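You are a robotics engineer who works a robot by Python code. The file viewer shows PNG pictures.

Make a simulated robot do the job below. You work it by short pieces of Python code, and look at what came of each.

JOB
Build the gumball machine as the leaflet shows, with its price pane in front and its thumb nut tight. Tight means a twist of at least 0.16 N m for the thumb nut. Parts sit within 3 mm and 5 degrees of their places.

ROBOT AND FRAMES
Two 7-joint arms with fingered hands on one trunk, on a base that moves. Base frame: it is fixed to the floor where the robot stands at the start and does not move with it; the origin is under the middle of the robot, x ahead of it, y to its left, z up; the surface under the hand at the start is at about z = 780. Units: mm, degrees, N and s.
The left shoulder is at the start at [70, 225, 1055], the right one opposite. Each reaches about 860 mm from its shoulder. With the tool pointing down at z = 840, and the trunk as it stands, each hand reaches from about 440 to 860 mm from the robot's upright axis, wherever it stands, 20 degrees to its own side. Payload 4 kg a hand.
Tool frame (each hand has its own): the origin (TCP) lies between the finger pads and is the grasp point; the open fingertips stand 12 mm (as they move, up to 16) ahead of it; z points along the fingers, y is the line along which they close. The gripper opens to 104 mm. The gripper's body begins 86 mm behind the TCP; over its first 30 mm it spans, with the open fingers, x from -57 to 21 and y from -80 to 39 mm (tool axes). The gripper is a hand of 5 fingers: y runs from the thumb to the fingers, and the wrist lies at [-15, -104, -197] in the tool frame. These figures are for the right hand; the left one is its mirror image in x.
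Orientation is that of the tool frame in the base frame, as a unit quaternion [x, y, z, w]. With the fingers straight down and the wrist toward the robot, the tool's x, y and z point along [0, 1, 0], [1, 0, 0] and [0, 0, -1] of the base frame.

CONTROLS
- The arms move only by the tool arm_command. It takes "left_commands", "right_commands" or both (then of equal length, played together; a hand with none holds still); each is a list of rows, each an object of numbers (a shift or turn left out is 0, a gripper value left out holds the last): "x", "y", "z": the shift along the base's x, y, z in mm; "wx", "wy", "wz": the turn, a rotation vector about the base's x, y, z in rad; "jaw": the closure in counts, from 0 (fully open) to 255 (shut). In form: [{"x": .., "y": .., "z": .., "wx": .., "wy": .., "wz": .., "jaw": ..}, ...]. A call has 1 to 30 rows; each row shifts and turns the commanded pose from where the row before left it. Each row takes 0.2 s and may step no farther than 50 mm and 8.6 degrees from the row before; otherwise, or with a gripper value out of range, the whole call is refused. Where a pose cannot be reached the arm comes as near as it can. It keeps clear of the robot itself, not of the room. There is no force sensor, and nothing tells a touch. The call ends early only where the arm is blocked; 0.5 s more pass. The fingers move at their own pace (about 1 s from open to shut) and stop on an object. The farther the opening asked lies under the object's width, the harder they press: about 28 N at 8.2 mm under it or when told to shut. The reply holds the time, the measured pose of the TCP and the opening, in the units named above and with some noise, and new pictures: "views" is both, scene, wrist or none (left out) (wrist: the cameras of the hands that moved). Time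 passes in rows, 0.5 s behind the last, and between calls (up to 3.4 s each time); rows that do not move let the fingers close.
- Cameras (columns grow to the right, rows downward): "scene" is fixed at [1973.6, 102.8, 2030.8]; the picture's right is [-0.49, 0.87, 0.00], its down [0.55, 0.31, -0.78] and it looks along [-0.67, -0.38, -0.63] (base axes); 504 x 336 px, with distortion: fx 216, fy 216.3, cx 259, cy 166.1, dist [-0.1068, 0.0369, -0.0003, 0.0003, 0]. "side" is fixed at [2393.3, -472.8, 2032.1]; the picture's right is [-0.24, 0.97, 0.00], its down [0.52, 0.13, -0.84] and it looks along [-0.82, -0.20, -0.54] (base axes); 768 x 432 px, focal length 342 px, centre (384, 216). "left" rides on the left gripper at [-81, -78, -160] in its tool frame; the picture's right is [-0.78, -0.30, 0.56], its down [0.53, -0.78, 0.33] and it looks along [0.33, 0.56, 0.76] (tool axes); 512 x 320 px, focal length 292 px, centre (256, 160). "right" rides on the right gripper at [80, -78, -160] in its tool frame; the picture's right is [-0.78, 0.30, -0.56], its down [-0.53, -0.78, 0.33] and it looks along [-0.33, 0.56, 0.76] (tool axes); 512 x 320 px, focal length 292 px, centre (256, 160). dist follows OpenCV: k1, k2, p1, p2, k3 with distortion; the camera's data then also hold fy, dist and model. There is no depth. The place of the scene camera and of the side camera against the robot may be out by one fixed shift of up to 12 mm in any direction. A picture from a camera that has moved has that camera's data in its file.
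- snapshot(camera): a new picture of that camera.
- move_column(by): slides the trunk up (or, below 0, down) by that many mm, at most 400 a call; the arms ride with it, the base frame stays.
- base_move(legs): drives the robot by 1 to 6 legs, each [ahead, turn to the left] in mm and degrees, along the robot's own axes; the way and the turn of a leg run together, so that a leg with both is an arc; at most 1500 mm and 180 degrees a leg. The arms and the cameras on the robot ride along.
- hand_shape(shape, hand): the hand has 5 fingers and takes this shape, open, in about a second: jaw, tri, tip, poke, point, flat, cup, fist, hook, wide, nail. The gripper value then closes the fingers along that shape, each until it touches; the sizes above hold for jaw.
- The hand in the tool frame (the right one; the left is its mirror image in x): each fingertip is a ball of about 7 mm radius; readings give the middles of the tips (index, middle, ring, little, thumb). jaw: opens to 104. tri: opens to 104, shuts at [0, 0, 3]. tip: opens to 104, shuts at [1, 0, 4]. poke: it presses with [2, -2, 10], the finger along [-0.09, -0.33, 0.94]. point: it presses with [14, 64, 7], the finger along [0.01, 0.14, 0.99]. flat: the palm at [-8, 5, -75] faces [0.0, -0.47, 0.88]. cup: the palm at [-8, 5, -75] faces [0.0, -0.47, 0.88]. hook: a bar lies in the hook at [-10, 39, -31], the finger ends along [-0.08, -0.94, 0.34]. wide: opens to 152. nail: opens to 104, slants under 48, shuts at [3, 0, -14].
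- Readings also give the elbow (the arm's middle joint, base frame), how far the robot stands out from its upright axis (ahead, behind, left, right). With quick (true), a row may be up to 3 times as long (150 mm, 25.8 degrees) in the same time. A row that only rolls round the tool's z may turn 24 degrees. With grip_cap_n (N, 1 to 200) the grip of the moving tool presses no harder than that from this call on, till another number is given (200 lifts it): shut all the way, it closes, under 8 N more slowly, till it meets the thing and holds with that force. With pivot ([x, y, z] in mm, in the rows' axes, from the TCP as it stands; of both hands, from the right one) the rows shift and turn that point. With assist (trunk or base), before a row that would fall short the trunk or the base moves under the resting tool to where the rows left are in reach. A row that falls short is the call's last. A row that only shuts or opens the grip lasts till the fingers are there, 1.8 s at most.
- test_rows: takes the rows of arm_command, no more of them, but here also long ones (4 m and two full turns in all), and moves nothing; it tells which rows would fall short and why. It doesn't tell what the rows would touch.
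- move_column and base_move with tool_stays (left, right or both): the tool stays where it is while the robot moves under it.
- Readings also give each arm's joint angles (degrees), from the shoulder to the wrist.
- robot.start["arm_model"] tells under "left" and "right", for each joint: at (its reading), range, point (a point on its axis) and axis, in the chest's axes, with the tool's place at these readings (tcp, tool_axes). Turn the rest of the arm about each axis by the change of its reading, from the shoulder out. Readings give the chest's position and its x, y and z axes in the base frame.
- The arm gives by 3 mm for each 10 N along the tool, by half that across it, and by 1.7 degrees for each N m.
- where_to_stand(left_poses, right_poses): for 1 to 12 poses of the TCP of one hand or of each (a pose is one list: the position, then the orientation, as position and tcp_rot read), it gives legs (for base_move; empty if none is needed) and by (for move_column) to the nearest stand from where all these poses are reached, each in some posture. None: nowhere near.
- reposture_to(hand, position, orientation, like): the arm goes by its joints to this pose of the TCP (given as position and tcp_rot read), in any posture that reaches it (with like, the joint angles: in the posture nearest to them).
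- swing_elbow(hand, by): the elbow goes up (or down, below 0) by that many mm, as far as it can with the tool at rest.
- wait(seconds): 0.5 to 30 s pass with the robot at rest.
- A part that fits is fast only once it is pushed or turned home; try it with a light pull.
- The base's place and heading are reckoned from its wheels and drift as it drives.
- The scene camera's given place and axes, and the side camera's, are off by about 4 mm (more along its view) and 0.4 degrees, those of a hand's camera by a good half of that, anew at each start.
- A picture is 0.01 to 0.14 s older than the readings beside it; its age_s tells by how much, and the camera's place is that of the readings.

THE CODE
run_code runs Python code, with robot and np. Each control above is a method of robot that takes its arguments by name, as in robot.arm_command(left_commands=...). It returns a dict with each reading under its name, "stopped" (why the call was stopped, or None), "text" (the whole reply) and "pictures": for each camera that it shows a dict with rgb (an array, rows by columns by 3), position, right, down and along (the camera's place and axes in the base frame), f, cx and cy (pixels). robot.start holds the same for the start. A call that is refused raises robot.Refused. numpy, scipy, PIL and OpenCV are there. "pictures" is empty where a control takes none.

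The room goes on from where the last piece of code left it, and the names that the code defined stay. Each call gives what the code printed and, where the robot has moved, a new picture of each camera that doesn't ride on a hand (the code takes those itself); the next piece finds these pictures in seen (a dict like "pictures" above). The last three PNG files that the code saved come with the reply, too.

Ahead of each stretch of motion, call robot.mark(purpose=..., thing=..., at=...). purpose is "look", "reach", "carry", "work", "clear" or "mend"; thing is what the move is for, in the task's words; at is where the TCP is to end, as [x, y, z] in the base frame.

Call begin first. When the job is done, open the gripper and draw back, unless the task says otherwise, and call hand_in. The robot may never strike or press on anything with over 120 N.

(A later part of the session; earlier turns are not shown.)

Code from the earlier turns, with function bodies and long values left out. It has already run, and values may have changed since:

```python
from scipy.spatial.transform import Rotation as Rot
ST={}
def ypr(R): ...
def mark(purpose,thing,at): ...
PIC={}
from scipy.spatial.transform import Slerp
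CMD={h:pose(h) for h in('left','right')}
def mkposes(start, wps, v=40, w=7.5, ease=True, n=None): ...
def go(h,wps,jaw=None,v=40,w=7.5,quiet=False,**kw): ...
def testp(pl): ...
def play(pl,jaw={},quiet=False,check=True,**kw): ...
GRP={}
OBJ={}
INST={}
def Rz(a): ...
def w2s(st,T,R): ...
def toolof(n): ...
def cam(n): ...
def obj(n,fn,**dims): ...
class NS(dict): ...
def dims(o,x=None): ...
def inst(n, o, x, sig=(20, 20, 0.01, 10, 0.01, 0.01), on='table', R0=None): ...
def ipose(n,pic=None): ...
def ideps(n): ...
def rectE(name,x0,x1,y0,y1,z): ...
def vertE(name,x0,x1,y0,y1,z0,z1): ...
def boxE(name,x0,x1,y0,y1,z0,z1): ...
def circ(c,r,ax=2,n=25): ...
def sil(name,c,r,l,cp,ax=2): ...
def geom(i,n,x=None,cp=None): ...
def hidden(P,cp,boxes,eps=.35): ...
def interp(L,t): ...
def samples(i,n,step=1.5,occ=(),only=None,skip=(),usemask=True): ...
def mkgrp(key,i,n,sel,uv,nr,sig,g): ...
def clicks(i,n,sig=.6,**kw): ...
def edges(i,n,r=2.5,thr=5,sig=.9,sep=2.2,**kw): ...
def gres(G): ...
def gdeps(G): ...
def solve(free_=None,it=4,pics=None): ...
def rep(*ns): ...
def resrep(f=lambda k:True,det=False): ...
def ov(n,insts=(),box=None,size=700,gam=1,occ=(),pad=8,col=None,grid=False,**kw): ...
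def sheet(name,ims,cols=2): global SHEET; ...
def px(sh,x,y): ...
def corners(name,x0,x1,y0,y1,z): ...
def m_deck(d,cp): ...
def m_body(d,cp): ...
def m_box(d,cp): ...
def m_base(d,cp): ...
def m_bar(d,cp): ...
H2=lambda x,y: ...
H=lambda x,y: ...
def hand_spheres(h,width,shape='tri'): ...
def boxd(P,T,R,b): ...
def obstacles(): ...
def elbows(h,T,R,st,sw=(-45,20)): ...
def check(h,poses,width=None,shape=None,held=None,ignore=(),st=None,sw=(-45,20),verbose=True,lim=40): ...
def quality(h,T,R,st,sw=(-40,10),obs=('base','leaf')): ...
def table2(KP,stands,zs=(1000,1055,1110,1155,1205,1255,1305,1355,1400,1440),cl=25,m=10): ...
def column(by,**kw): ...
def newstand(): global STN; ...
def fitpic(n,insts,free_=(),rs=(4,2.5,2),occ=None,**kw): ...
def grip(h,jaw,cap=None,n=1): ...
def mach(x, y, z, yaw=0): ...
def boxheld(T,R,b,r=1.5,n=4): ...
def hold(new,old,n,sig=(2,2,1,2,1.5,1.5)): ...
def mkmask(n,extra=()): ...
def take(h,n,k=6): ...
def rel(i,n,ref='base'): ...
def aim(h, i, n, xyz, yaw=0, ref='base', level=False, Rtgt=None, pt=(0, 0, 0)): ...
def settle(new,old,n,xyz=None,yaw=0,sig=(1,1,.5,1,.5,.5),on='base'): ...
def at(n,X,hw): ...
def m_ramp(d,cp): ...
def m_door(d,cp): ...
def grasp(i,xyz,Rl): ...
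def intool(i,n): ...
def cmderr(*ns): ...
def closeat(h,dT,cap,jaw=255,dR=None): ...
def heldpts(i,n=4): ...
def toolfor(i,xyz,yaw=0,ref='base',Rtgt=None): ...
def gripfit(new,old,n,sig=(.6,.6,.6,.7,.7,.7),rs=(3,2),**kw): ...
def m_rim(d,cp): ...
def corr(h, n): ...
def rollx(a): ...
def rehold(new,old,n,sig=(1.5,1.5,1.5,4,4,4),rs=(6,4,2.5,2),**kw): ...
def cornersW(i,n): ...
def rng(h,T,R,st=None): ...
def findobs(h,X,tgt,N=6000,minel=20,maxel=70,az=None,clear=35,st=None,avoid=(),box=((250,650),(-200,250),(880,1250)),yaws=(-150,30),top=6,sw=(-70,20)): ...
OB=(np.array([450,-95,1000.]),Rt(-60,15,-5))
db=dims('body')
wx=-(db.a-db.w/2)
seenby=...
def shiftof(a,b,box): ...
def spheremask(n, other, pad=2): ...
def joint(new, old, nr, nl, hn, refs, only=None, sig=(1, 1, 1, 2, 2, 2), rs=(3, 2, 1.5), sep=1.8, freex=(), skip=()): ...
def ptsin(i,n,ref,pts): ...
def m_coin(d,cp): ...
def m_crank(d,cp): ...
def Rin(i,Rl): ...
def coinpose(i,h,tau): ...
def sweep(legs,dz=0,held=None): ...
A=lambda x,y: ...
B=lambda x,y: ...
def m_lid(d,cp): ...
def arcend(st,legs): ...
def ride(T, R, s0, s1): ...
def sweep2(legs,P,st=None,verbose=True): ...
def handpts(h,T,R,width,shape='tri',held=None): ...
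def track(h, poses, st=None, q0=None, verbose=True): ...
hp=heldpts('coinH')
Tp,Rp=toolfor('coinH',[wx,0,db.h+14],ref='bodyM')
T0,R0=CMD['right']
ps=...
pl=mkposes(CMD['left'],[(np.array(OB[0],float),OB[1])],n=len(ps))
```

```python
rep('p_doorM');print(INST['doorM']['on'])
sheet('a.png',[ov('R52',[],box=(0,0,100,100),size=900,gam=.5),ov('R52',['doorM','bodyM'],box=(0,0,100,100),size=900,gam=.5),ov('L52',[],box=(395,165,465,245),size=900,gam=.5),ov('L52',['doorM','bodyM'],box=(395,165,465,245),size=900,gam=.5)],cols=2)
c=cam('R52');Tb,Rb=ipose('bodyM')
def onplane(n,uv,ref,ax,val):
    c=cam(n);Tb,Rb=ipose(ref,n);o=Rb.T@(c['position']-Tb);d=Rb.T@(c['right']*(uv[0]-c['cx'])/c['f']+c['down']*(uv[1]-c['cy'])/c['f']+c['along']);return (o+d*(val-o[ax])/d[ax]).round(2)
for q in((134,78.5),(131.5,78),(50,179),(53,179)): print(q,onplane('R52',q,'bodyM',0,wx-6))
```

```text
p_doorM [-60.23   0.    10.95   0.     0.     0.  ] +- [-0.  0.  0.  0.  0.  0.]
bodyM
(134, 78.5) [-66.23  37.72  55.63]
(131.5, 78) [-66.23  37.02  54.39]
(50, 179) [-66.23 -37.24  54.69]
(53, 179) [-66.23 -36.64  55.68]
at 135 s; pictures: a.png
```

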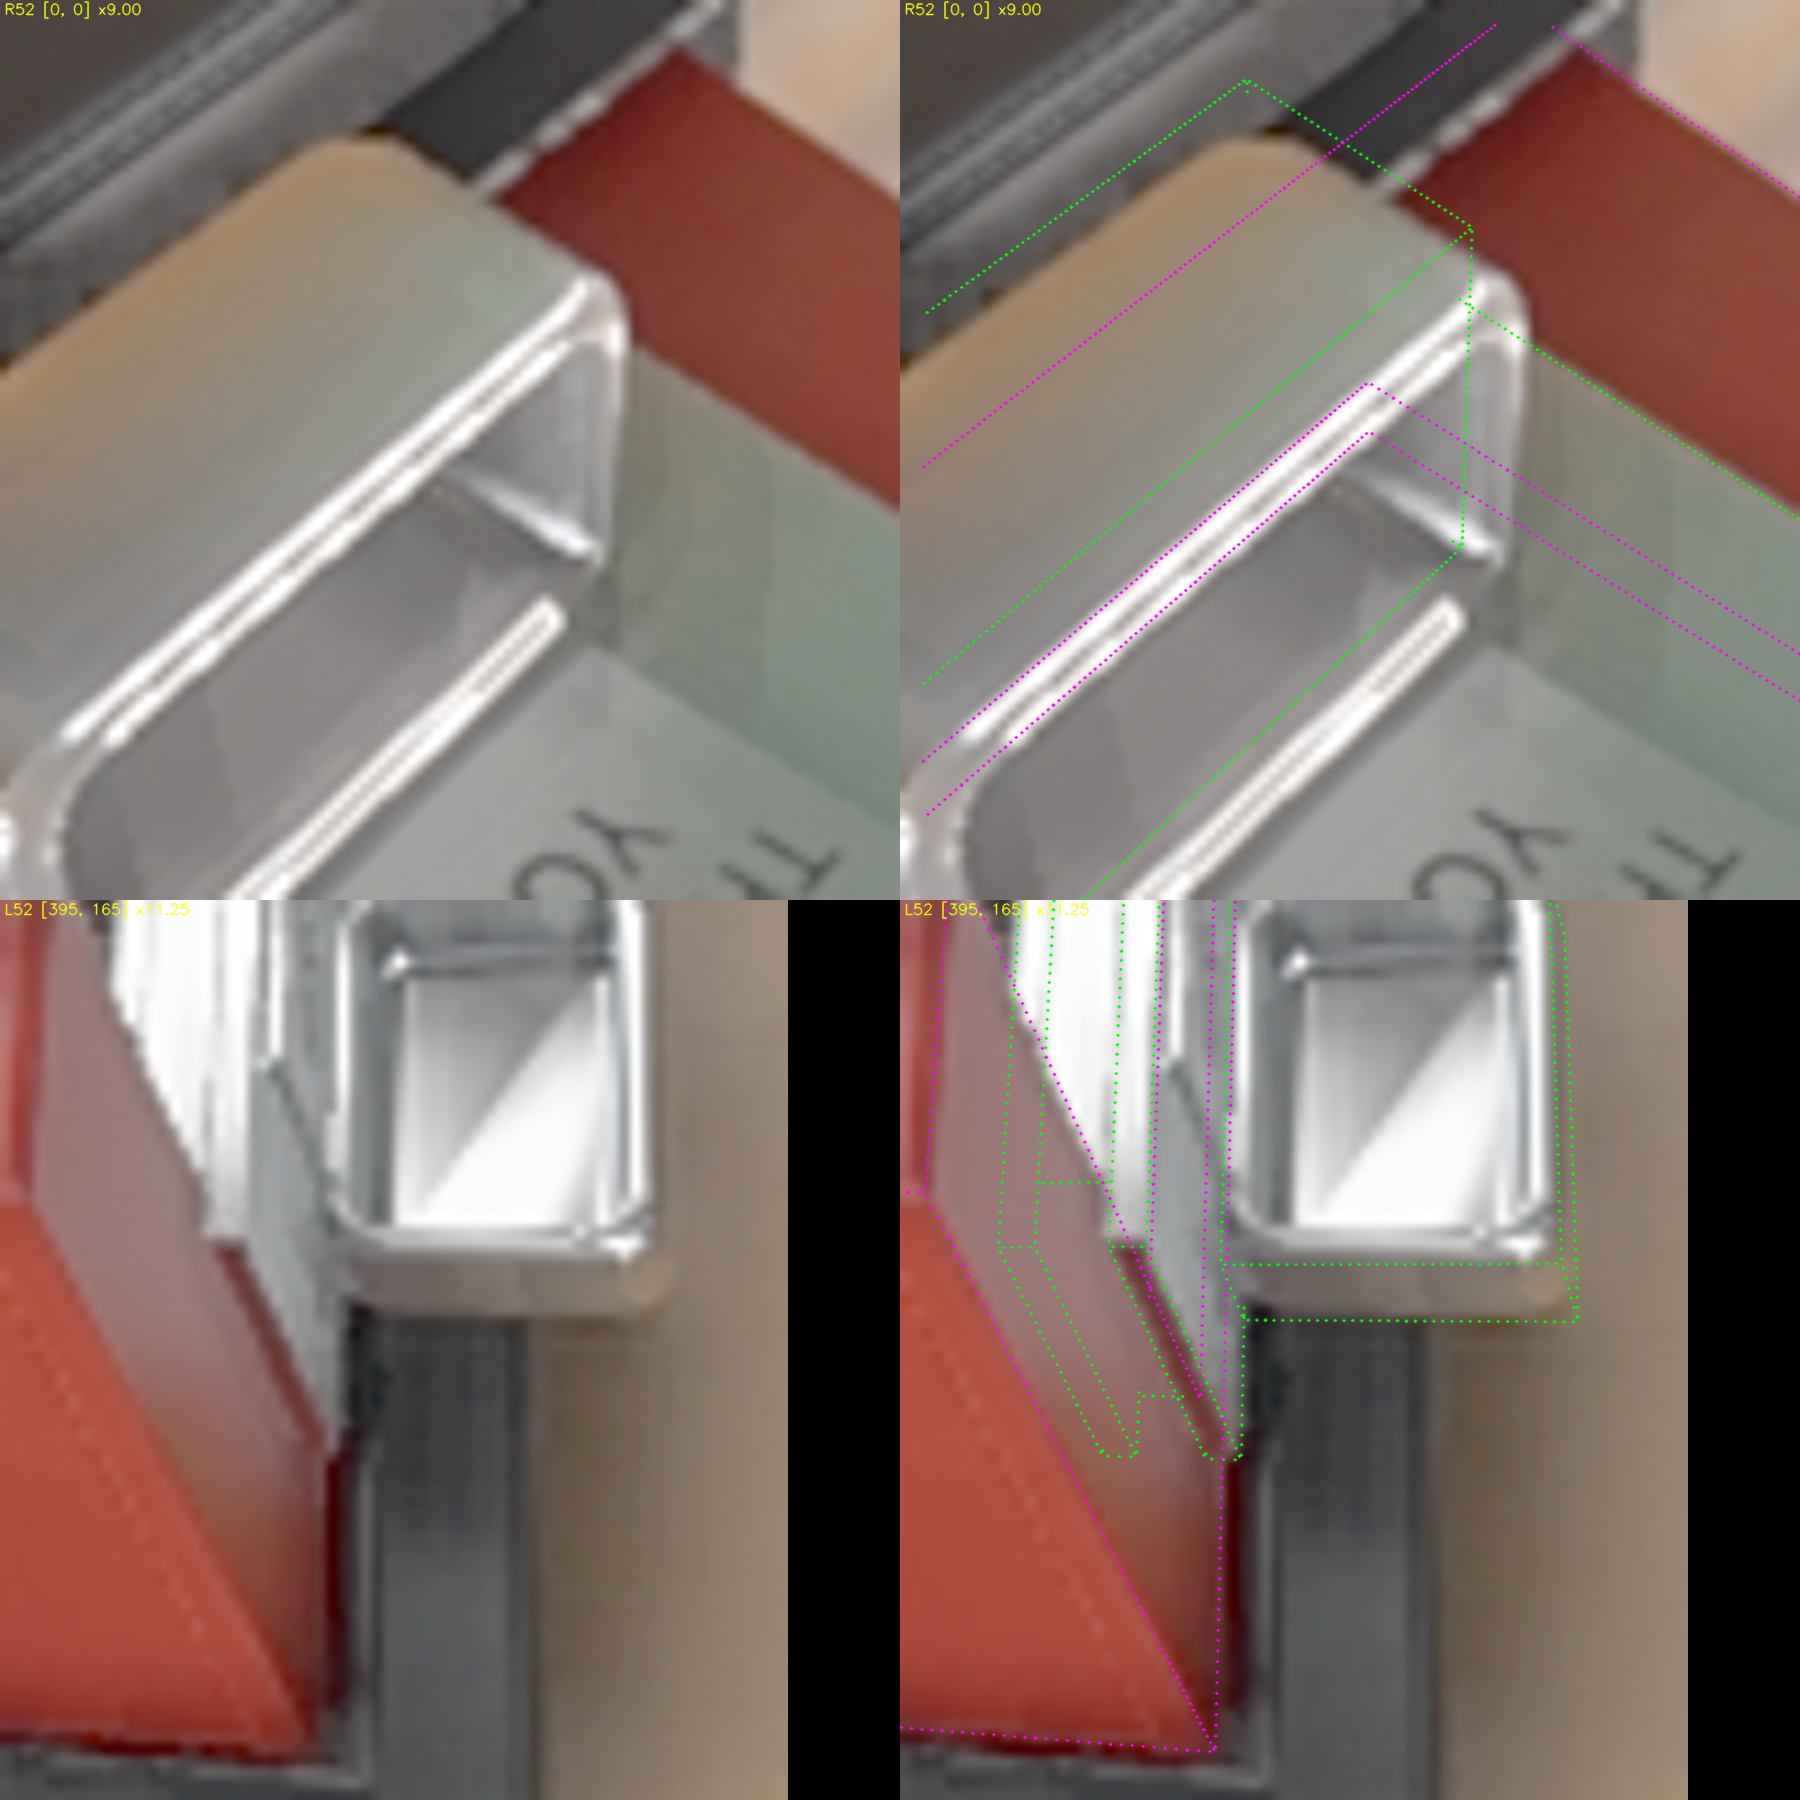

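```python
def pair(k,held=None):
    take('right','R%d'%k);take('left','L%d'%k)
    for n in('R%d'%k,'L%d'%k): PIC[n]['cmds']=dict(CMD);PIC[n]['shape']=ST[PIC[n]['hand']+'_shape']
    spheremask('L%d'%k,'R%d'%k)
RF={'bodyM':dict(skip=('ob',)),'base':dict(only=('rod','thr'))}
def coinfit(k,old,sig=(.7,.7,.7,1,1,1)):
    joint('coin%d'%k,old,'R%d'%k,'L%d'%k,'R%d'%k,RF,only=('f','k','ct'),sep=1.5,sig=sig)
    i='coin%d'%k;n='R%d'%k;print(rel(i,n,'bodyM'));print('core corners',ptsin(i,n,'bodyM',[(0,30.2,0),(0,-30.2,0)])-[wx,0,db.h]);cmderr(n)
    sheet('a.png',[ov(n,[i,'bodyM'],size=800,pad=15,occ=[i,'bodyM'],gam=.7),ov('L%d'%k,[i,'bodyM'],size=800,pad=15,occ=[i,'bodyM'],gam=.7)],cols=2)
T,R=aim('right','coin52','R52',[wx,0.9,db.h+4.2],ref='bodyM',level=True,Rtgt=rollx(3));print(T-CMD['right'][0],ypr(R))
go('right',[(T,R)],v=5)
pair(53);coinfit(53,'coin52')
```

```text
[-1.94  2.36 -6.61] [ 88.73   2.2  -90.08]
EXTRA {"right joints allow a turn about the tool's z of": [360.0, -20.0]}
right at [ 387.7 -219.1  951.5] ypr [ 88.7   2.2 -90.2] err [ 0.1 -0.1 -0.3] [-0.  -0.1 -0.1] w 68.5 q [20, 61, -83, 120, 86, 45, -137] elb [  99 -575 1114] {'cam': 219, 'wrist': 138, 'fore': 228, 'leaf': 385} n 2 t 136.0
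('bodyM', 'R53', 'e') 580 med|r| 0.17 ; ('base', 'R53', 'e') 122 med|r| 0.33 ; ('coin53', 'R53', 'e') 61 med|r| 0.15 ; ('bodyM', 'L53', 'e') 435 med|r| 0.19 ; ('base', 'L53', 'e') 249 med|r| 0.19 ; ('coin53', 'L53', 'e') 145 med|r| 0.27 ; 
p_coin53 [40.34 -0.8   4.27 -0.07  0.12  0.15] +- [0.13 0.21 0.21 0.3  0.19 0.25]
pic_R53 [-0.39 -0.97 -0.45  0.11 -0.11  0.06] +- [0.13 0.07 0.07 0.04 0.05 0.03]
pic_L53 [ 1.54 -0.6  -0.97  0.08  0.12 -0.08] +- [0.16 0.18 0.29 0.06 0.04 0.06]
(array([-60.99,   2.22, 114.81]), array([0.05, 0.16, 2.83]))
core corners [[ -0.78  32.38   7.37]
 [ -0.74 -27.95   4.39]]
R53 seen-cmd [ 0.5  -1.31 -1.02] [ 0.17 -0.22 -0.  ] reads [ 0.1 -0.1 -0.3] [ 1.7 -0.6 -0.9]
at 136 s; pictures: scene, side, a.png
```

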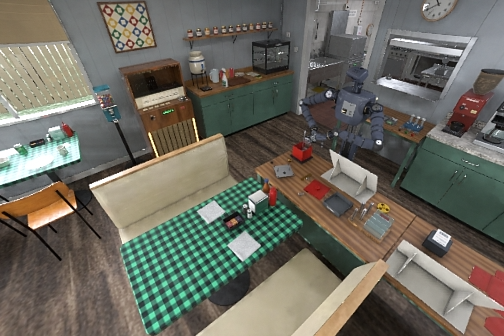

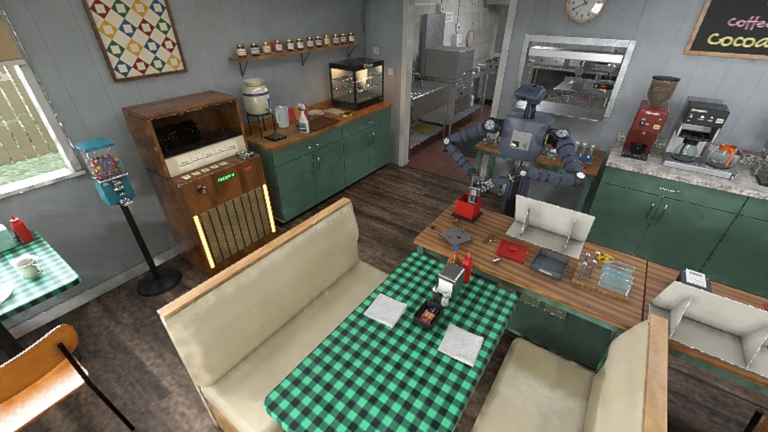

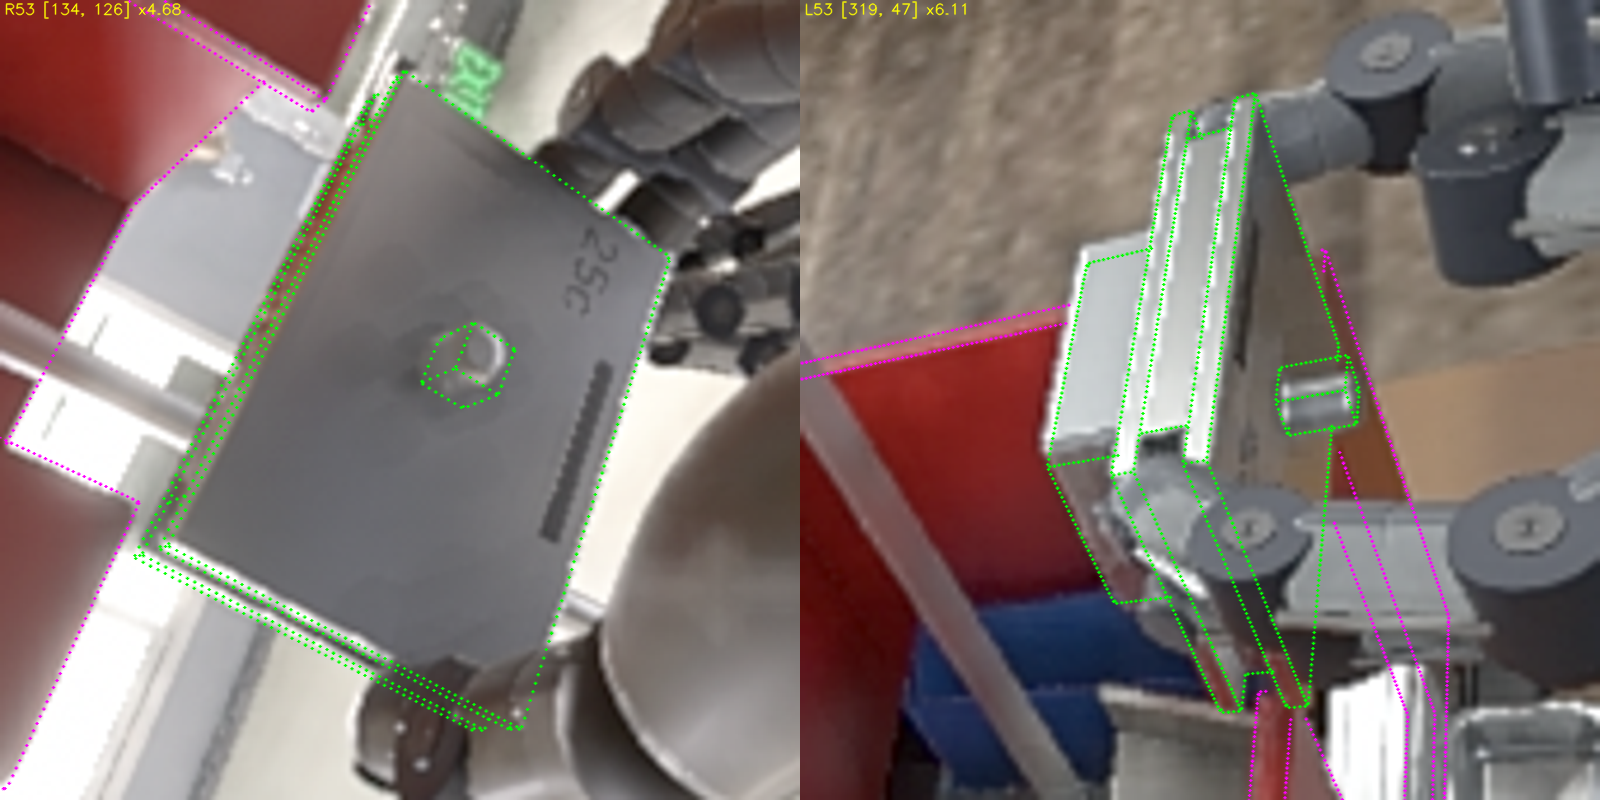

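```python
T,R=aim('right','coin53','R53',[wx+.1,1.1,db.h-0.2],ref='bodyM',level=True,Rtgt=rollx(3));d=T-CMD['right'][0];print(d,ypr(R))
play({'right':[(T+[0,0,3.2],R),(T,R)]})
pair(54);coinfit(54,'coin53')
```

```text
[ 0.73 -1.26 -6.09] [ 88.68   2.37 -90.24]
EXTRA {"right joints allow a turn about the tool's z of": [360.0, -20.0]}
right at [ 388.9 -219.8  944.1] ypr [ 88.7   2.4 -90.2] err [ 0.5  0.5 -1.6] [ 0.1 -0.   0.1] w 68.5 q [20, 61, -83, 119, 86, 45, -136] elb [  98 -574 1111] {'cam': 218, 'wrist': 137, 'fore': 227, 'leaf': 384} n 2 t 136.8
('bodyM', 'R54', 'e') 595 med|r| 0.21 ; ('base', 'R54', 'e') 117 med|r| 0.56 ; ('coin54', 'R54', 'e') 70 med|r| 0.14 ; ('bodyM', 'L54', 'e') 424 med|r| 0.20 ; ('base', 'L54', 'e') 248 med|r| 0.19 ; ('coin54', 'L54', 'e') 142 med|r| 0.30 ; 
p_coin54 [40.56 -0.93  3.84  0.08 -0.04  0.16] +- [0.13 0.2  0.22 0.27 0.2  0.27]
pic_R54 [-0.53 -0.97  0.4   0.01 -0.02 -0.02] +- [0.12 0.06 0.07 0.04 0.05 0.03]
pic_L54 [ 1.47 -0.58 -0.89  0.08  0.11 -0.08] +- [0.17 0.18 0.29 0.06 0.04 0.06]
(array([-60.54,   1.61, 108.46]), array([0.08, 0.42, 2.97]))
core corners [[ -0.34  31.77   1.1 ]
 [ -0.28 -28.55  -2.03]]
R54 seen-cmd [ 0.73 -0.61 -1.05] [0.07 0.04 0.03] reads [ 0.5  0.5 -1.6] [ 2.   0.3 -1.3]
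at 137 s; pictures: scene, side, a.png
```

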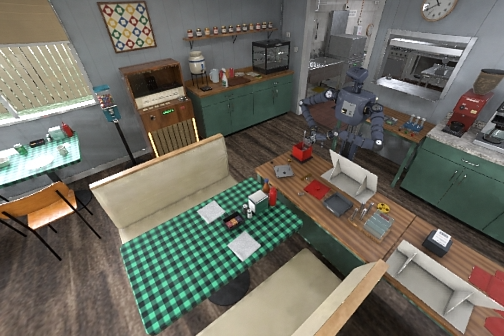

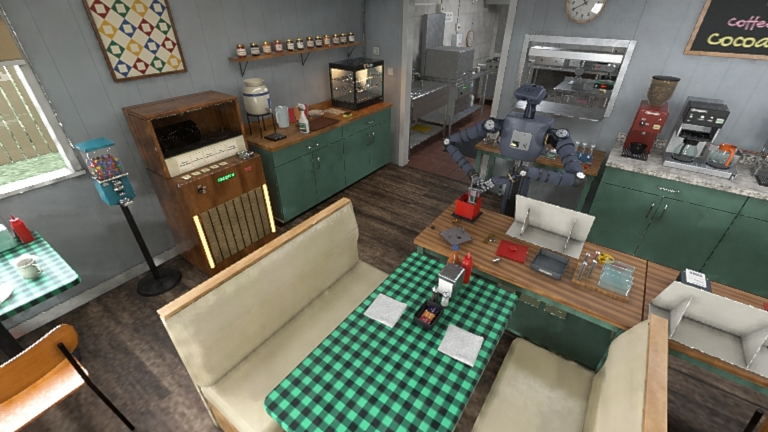

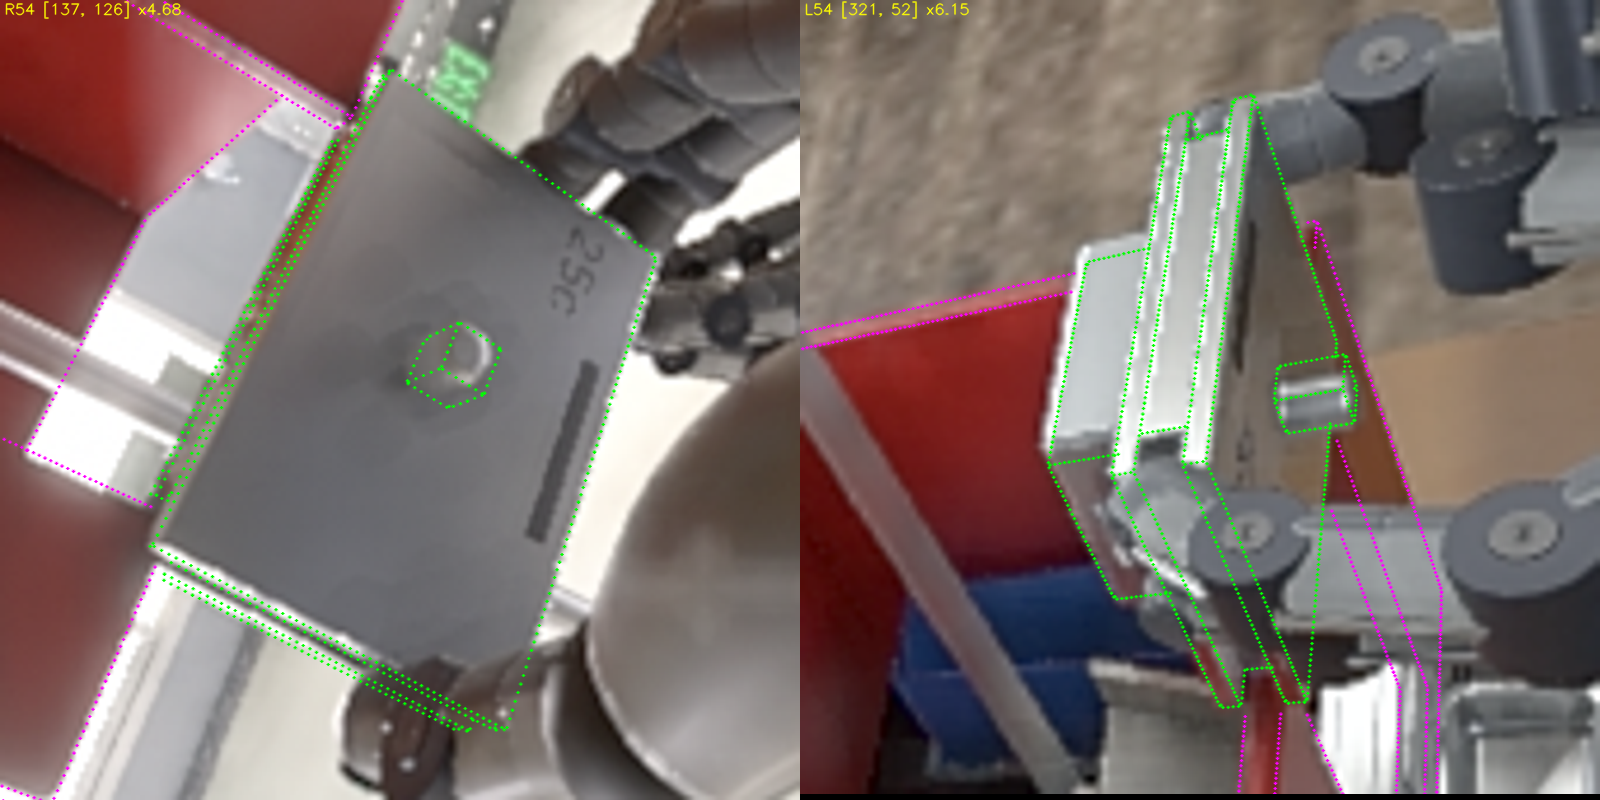

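```python
lead=(0,-30.2,0)
T1,R1=aim('right','coin54','R54',[wx+.1,-31.1,db.h-2.0],ref='bodyM',level=True,Rtgt=rollx(3),pt=lead)
T2,R2=aim('right','coin54','R54',[wx+.1,-31.0,db.h-3.2],ref='bodyM',level=True,Rtgt=rollx(1.7),pt=lead)
T3,R3=aim('right','coin54','R54',[wx+.1,-30.8,db.h-5.5],ref='bodyM',level=True,Rtgt=rollx(.5),pt=lead)
print(T1-CMD['right'][0],T3-CMD['right'][0])
play({'right':[(T1,R1),(T1,R1),(T2,R2),(T3,R3)]})
pair(55);coinfit(55,'coin54')
```

```text
[ 0.03 -2.57  0.02] [ 0.11 -0.42 -4.83]
EXTRA {"right joints allow a turn about the tool's z of": [360.0, -20.0]}
right at [ 388.1 -221.6  941.4] ypr [ 88.8   0.2 -90.9] err [-0.4 -0.8  0.5] [ 0.3 -0.2  0.2] w 68.5 q [19, 60, -83, 118, 86, 45, -138] elb [  98 -570 1110] {'cam': 220, 'wrist': 138, 'fore': 229, 'leaf': 385} n 4 t 138.0
('bodyM', 'R55', 'e') 573 med|r| 0.20 ; ('base', 'R55', 'e') 117 med|r| 0.52 ; ('coin55', 'R55', 'e') 76 med|r| 0.25 ; ('bodyM', 'L55', 'e') 445 med|r| 0.21 ; ('base', 'L55', 'e') 249 med|r| 0.18 ; ('coin55', 'L55', 'e') 142 med|r| 0.25 ; 
p_coin55 [40.15 -1.21  3.73 -0.66 -0.02  0.53] +- [0.13 0.2  0.22 0.26 0.19 0.27]
pic_R55 [ 0.15 -0.83 -0.83  0.08 -0.01 -0.05] +- [0.13 0.06 0.08 0.04 0.06 0.03]
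pic_L55 [ 1.38 -0.58 -0.84  0.07  0.1  -0.07] +- [0.17 0.18 0.29 0.06 0.04 0.06]
(array([-60.39,  -1.05, 104.67]), array([0.16, 0.24, 0.12]))
core corners [[ -0.24  29.15  -4.19]
 [ -0.07 -31.25  -4.32]]
R55 seen-cmd [ 0.37 -1.03 -0.46] [ 0.35 -0.25  0.18] reads [-0.4 -0.8  0.5] [0.8 0.5 0.2]
at 138 s; pictures: scene, side, a.png
```

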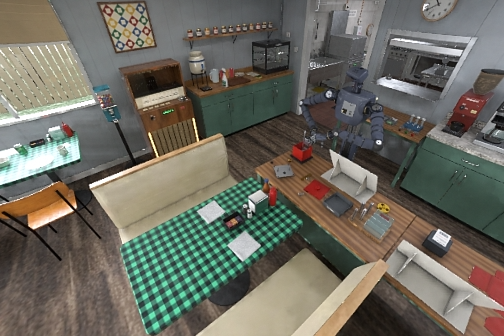

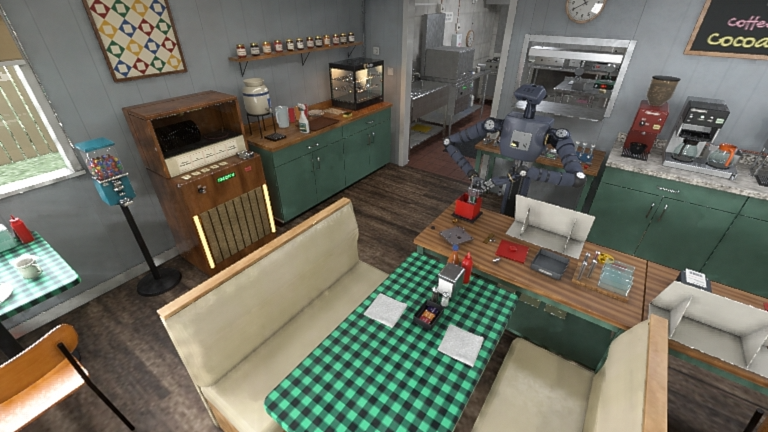

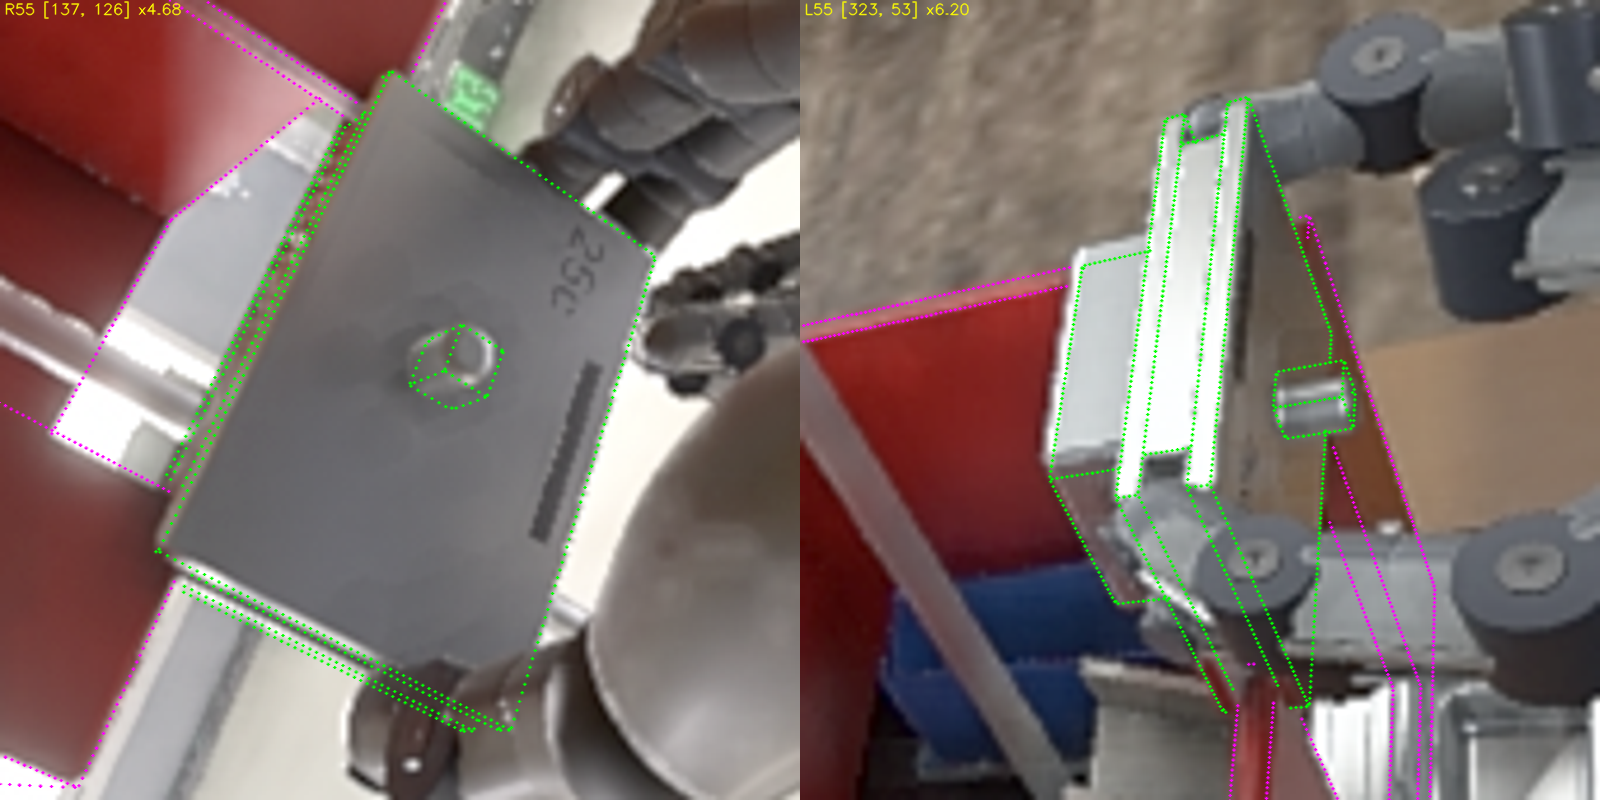

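```python
T,R=aim('right','coin55','R55',[wx+.1,-0.5,db.h-21],ref='bodyM',level=True,Rtgt=np.eye(3));print(T-CMD['right'][0])
go('right',[(T,R)],v=6)
pair(56);coinfit(56,'coin55')
```

```text
[  0.16   0.65 -16.77]
EXTRA {"right joints allow a turn about the tool's z of": [360.0, -20.0]}
right at [ 389.6 -218.7  922.6] ypr [ 88.7   0.2 -90.9] err [ 1.   1.4 -1.5] [ 0.4 -0.   0.2] w 68.5 q [19, 58, -84, 115, 84, 45, -136] elb [  96 -565 1103] {'cam': 218, 'wrist': 136, 'fore': 226, 'leaf': 377} n 4 t 139.1
('bodyM', 'R56', 'e') 522 med|r| 0.14 ; ('base', 'R56', 'e') 95 med|r| 0.36 ; ('coin56', 'R56', 'e') 114 med|r| 0.19 ; ('bodyM', 'L56', 'e') 439 med|r| 0.18 ; ('base', 'L56', 'e') 249 med|r| 0.19 ; ('coin56', 'L56', 'e') 123 med|r| 0.21 ; 
p_coin56 [40.05 -1.34  2.96 -0.49 -0.12  0.84] +- [0.1  0.12 0.21 0.19 0.19 0.25]
pic_R56 [-0.71 -0.23  0.44  0.06 -0.04  0.09] +- [0.11 0.05 0.07 0.04 0.06 0.03]
pic_L56 [ 1.44 -0.71 -1.05  0.06  0.08 -0.06] +- [0.17 0.18 0.29 0.06 0.04 0.06]
(array([-60.82,   0.47,  87.61]), array([ 0.26,  1.09, -0.37]))
core corners [[ -0.73  30.67 -21.52]
 [ -0.45 -29.73 -21.13]]
R56 seen-cmd [ 0.65 -0.03 -0.86] [ 0.48 -0.01  0.33] reads [ 1.   1.4 -1.5] [ 1.7 -1.  -1.1]
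at 139 s; pictures: scene, side, a.png
```

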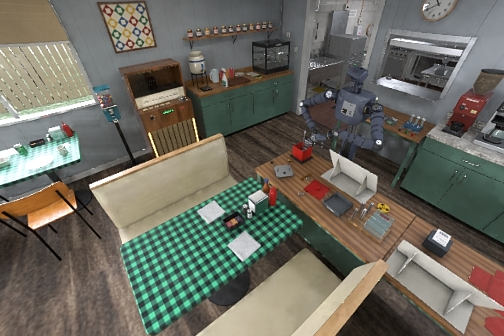

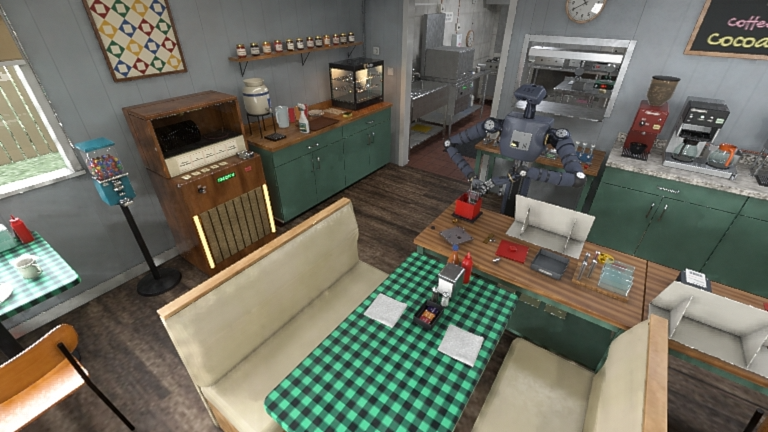

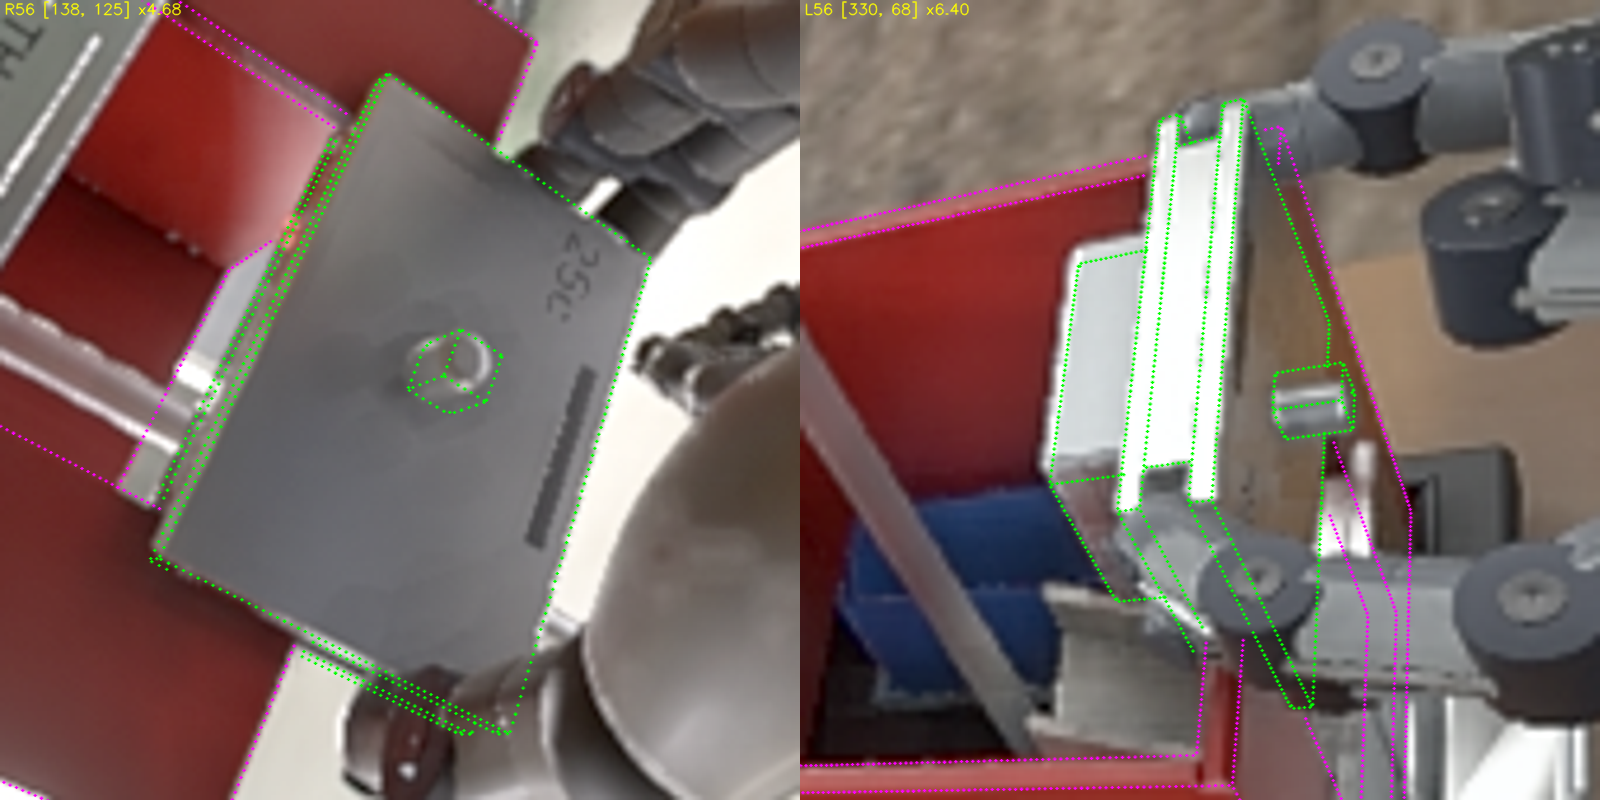

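```python
mark('clear','coin plate',CMD['right'][0])
grip('right',35)
pair(57)
for n in('R57','L57'):
    for r_ in(3,2):
        for i,kw in RF.items(): edges(i,n,r=r_,occ=['coinM','doorM','bodyM'],**kw)
        solve(['pic_'+n],it=2)
sheet('a.png',[ov('R57',['coinM','bodyM'],size=800,pad=25,occ=['coinM','bodyM'],gam=.7),ov('L57',['coinM','bodyM'],size=800,pad=25,occ=['coinM','bodyM'],gam=.7)],cols=2)
```

```text
right w 91.0 [[8.5, 51.2, 4.0], [-9.1, 52.5, 4.1], [-25.8, -7.1, -56.1], [-36.1, -8.1, -62.9], [-0.2, -52.5, 3.3]] t 141.2 None {}
at 141 s; pictures: scene, side, a.png
```

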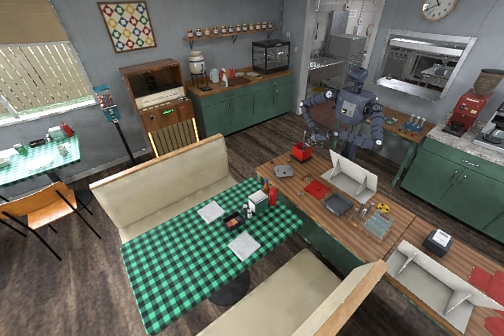

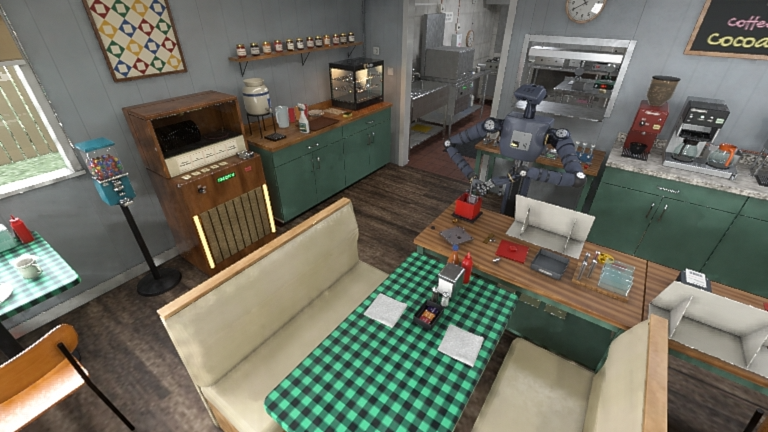

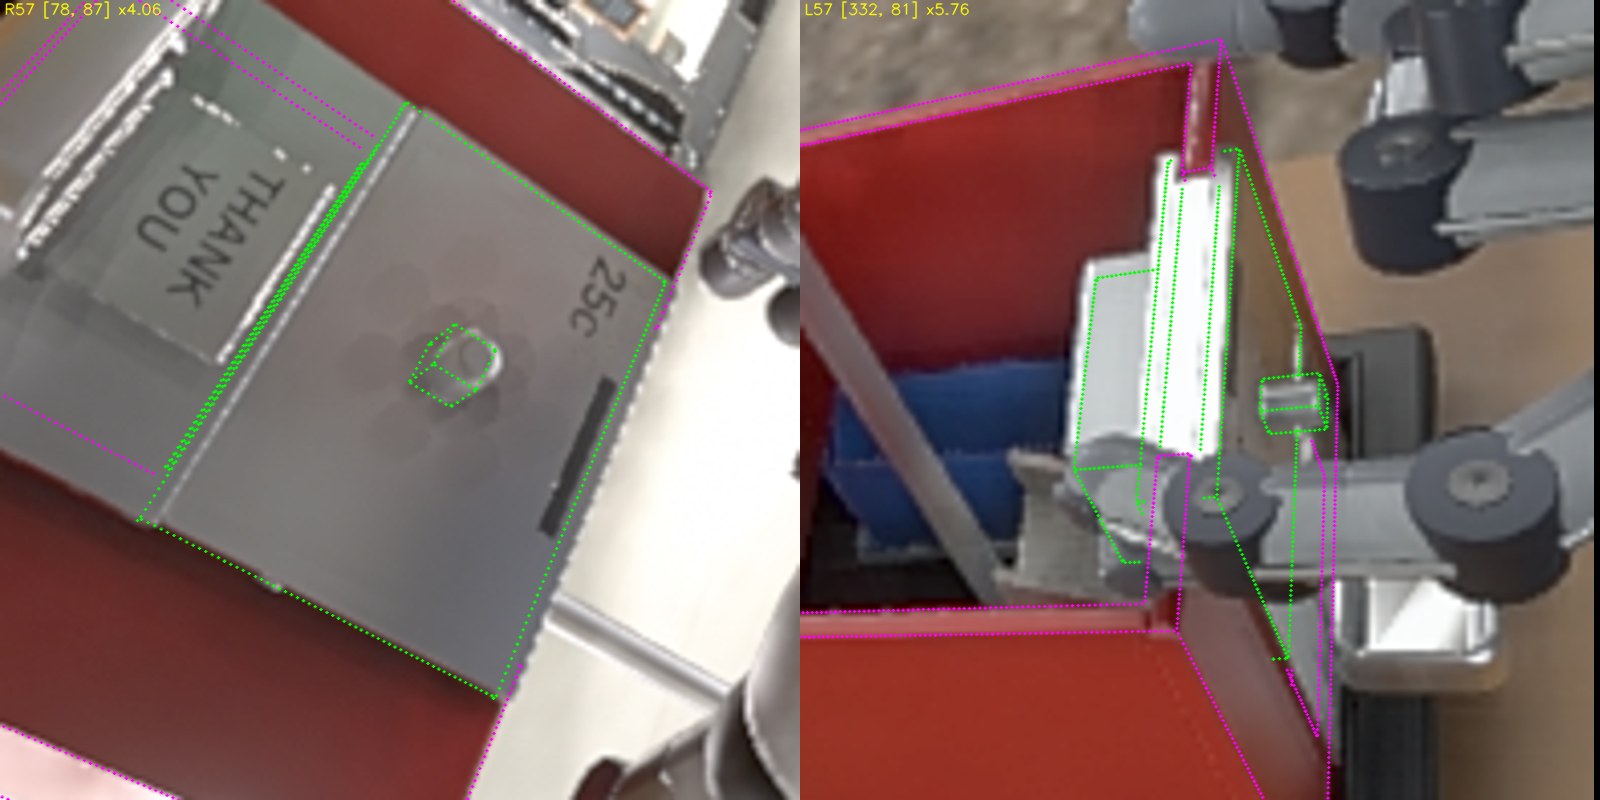

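```python
def m_coin(d,cp):
    w,t,g,h,c=d.w,d.t,d.g,d.h,d.c
    e={**boxE('f',-t,-g,-w,w,0,h),**boxE('k',g,t,-w,w,0,h),'ctL':[(-g,c,h),(g,c,h)],'ctR':[(-g,-c,h),(g,-c,h)],**boxE('u',t,d.bx,-d.by,d.by,d.b0,d.b1),'stip':circ((-d.sl,0,d.sz),d.sw,0,n=17),**sil('ss',(-d.sl+.5,0,d.sz),d.sw,d.sl-t-1,cp,0)}
    return dict(e=e,b=[(-t,-g,-w,w,0,h),(g,t,-w,w,0,h),(-g-1,g+1,-c,c,0,h),(t,d.bx,-d.by,d.by,d.b0,d.b1),(-d.sl,-t,-2.2,2.2,d.sz-2.2,d.sz+2.2)],p={**corners('o',-t,t,-w,w,h),**corners('b',-t,t,-w,w,0),'tip':(-d.sl,0,d.sz),'root':(-t,0,d.sz),**corners('u',t,d.bx,-d.by,d.by,d.b0),**corners('v',t,d.bx,-d.by,d.by,d.b1)})
OBJ['coin']['fn']=m_coin
inst('coinM','coin',[wx,0,55.7,0,0,0],[.5,.4,2,.3,.3,.3],on='bodyM')
for k in [k for k in GRP if INST[k[0]]['o']=='coin' and k[2]=='e']: GRP.pop(k)
for r_ in(2,1.5):
    for n in('R57','L57'): edges('coinM',n,r=r_,only=('f','k','ct'),skip=('fb','kb'),sep=1.2,occ=['bodyM'])
    solve(['p_coinM'],it=2)
rep('p_coinM','d_coin');resrep(lambda k:k[0]=='coinM',det=True)
Tc,Rc=ipose('coinM');S_=Tc+Rc@[-12,0,24.5]
sheet('a.png',[ov('R57',['coinM','bodyM'],size=700,pad=15,occ=['coinM','bodyM'],gam=.7),ov('L57',['coinM','bodyM'],size=700,pad=15,occ=['coinM','bodyM'],gam=.7),ov('R57',[],box=at('R57',S_,16),size=700),ov('L57',[],box=at('L57',S_,12),size=700)],cols=2)
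```

```text
p_coinM [-60.47   0.67  56.41   0.5   -0.02   0.39] +- [0.16 0.09 0.07 0.13 0.13 0.19]
d_coin w=37.02(0.17) t=5.88(0.13) g=3.04(0.10) h=51.83(0.47) c=30.20(0.30) bx=20.21(0.68) by=21.65(0.89) b0=9.28(1.00) b1=40.27(1.68) sl=14.88(1.01) sw=3.50(1.00) sz=24.55(1.11)
('coinM', 'R57', 'e') {'ftF': (0.03, 71), 'fvFR': (-0.12, 60), 'fvFL': (0.25, 49)}
('coinM', 'L57', 'e') {'ftF': (0.18, 28), 'ftB': (-0.19, 21), 'fvFR': (-0.22, 19), 'fvFL': (0.27, 3), 'fvBL': (0.08, 4), 'ktF': (-0.28, 20), 'ktB': (-0.28, 31), 'ktR': (0.14, 1), 'ctR': (0.3, 2)}
at 141 s; pictures: a.png
```

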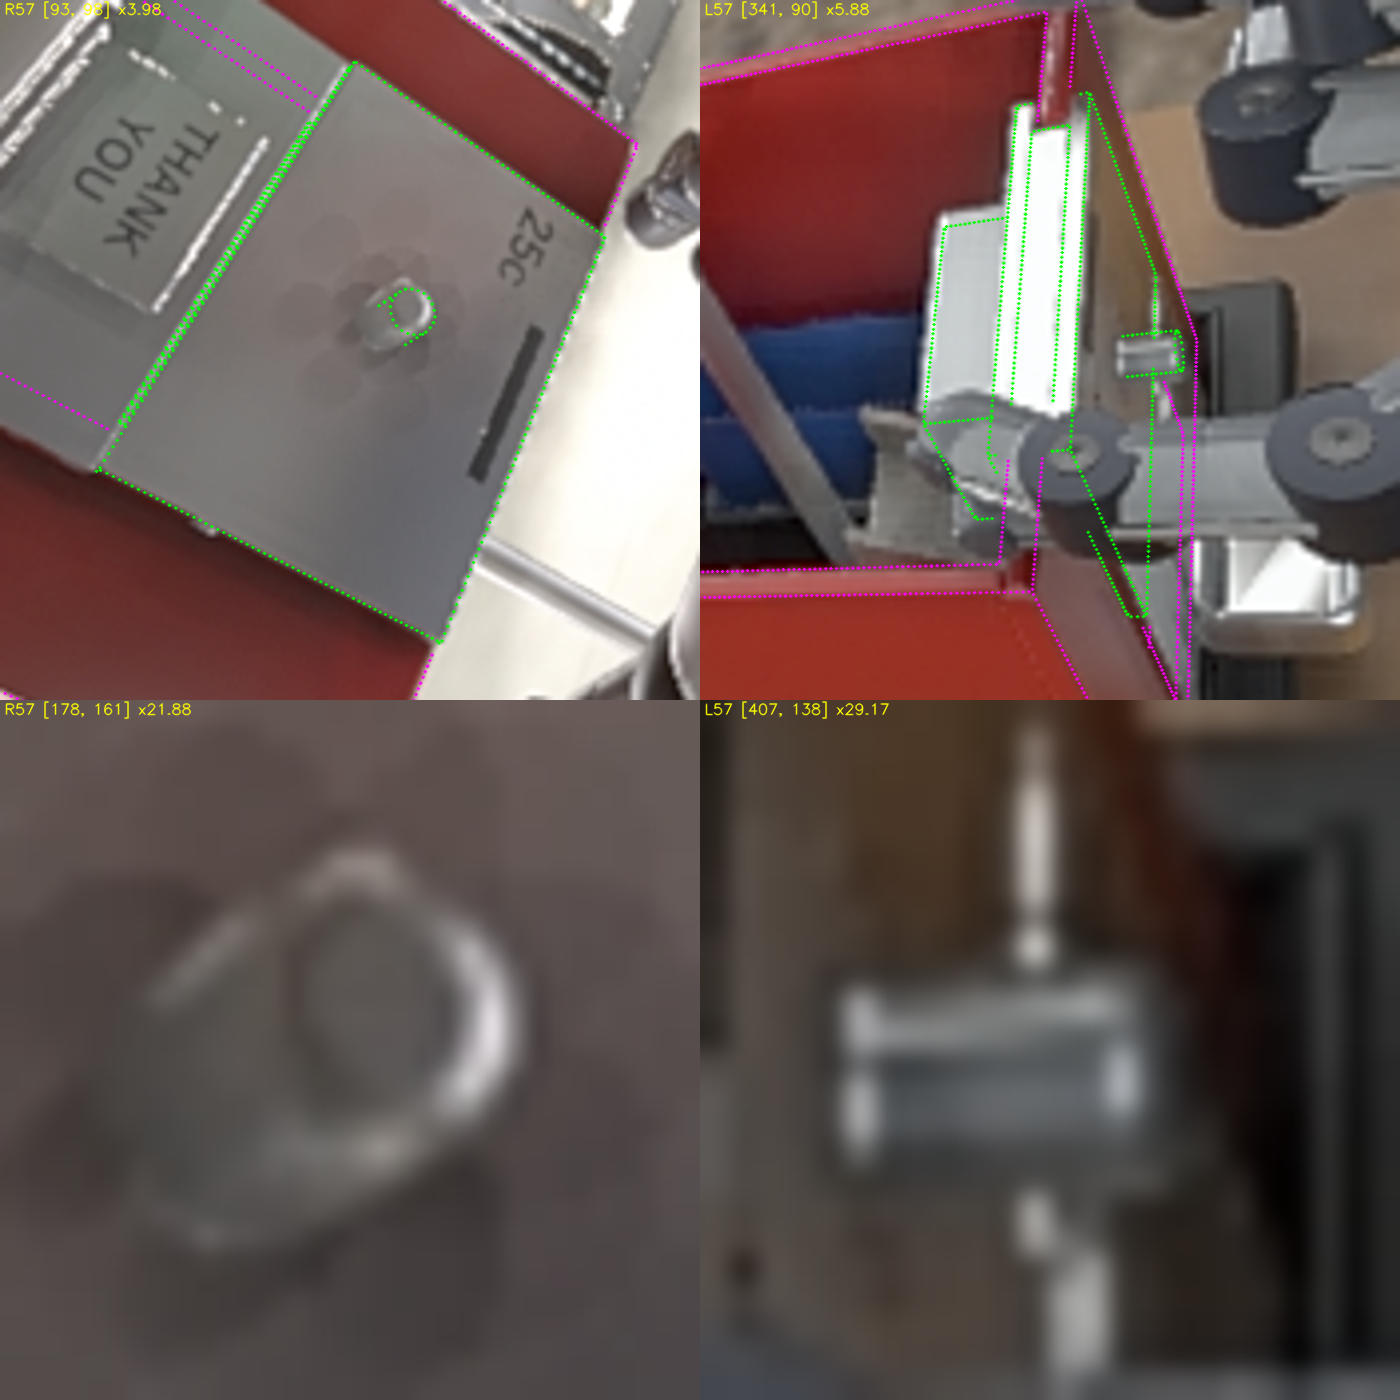

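```python
A=lambda x,y:px('a',x,y)
print('R57 tip centre',[onplane('R57',A(385,1005),'coinM',0,-s) for s in(14,15,16)])
print('R57 root',onplane('R57',A(222,1112),'coinM',0,-5.9))
print('L57 sides',onplane('L57',A(1000,972),'coinM',2,24.5),onplane('L57',A(1000,1190),'coinM',2,24.5),'tip',onplane('L57',A(1165,1072),'coinM',1,0),'root',onplane('L57',A(860,1085),'coinM',1,0))
ims=[]
for n,i in(('R47','coin0'),('R49','coinH'),('R55','coin55'),('R56','coin56'),('L55','coin55'),('L56','coin56')):
    T,R=ipose(i,n);ims.append(ov(n,[i],box=at(n,T+R@[-12,0,24.5],15),size=520,only=('s',)))
sheet('b.png',ims,cols=3)
```

```text
R57 tip centre [array([-14.  ,   0.82,  23.76]), array([-15.  ,   0.3 ,  23.51]), array([-16.  ,  -0.21,  23.26])]
R57 root [-5.9  -0.37 23.12]
L57 sides [-10.24  -3.59  24.5 ] [-10.43   5.69  24.5 ] tip [-14.96   0.    22.61] root [-5.8   0.   23.64]
at 141 s; pictures: b.png
```

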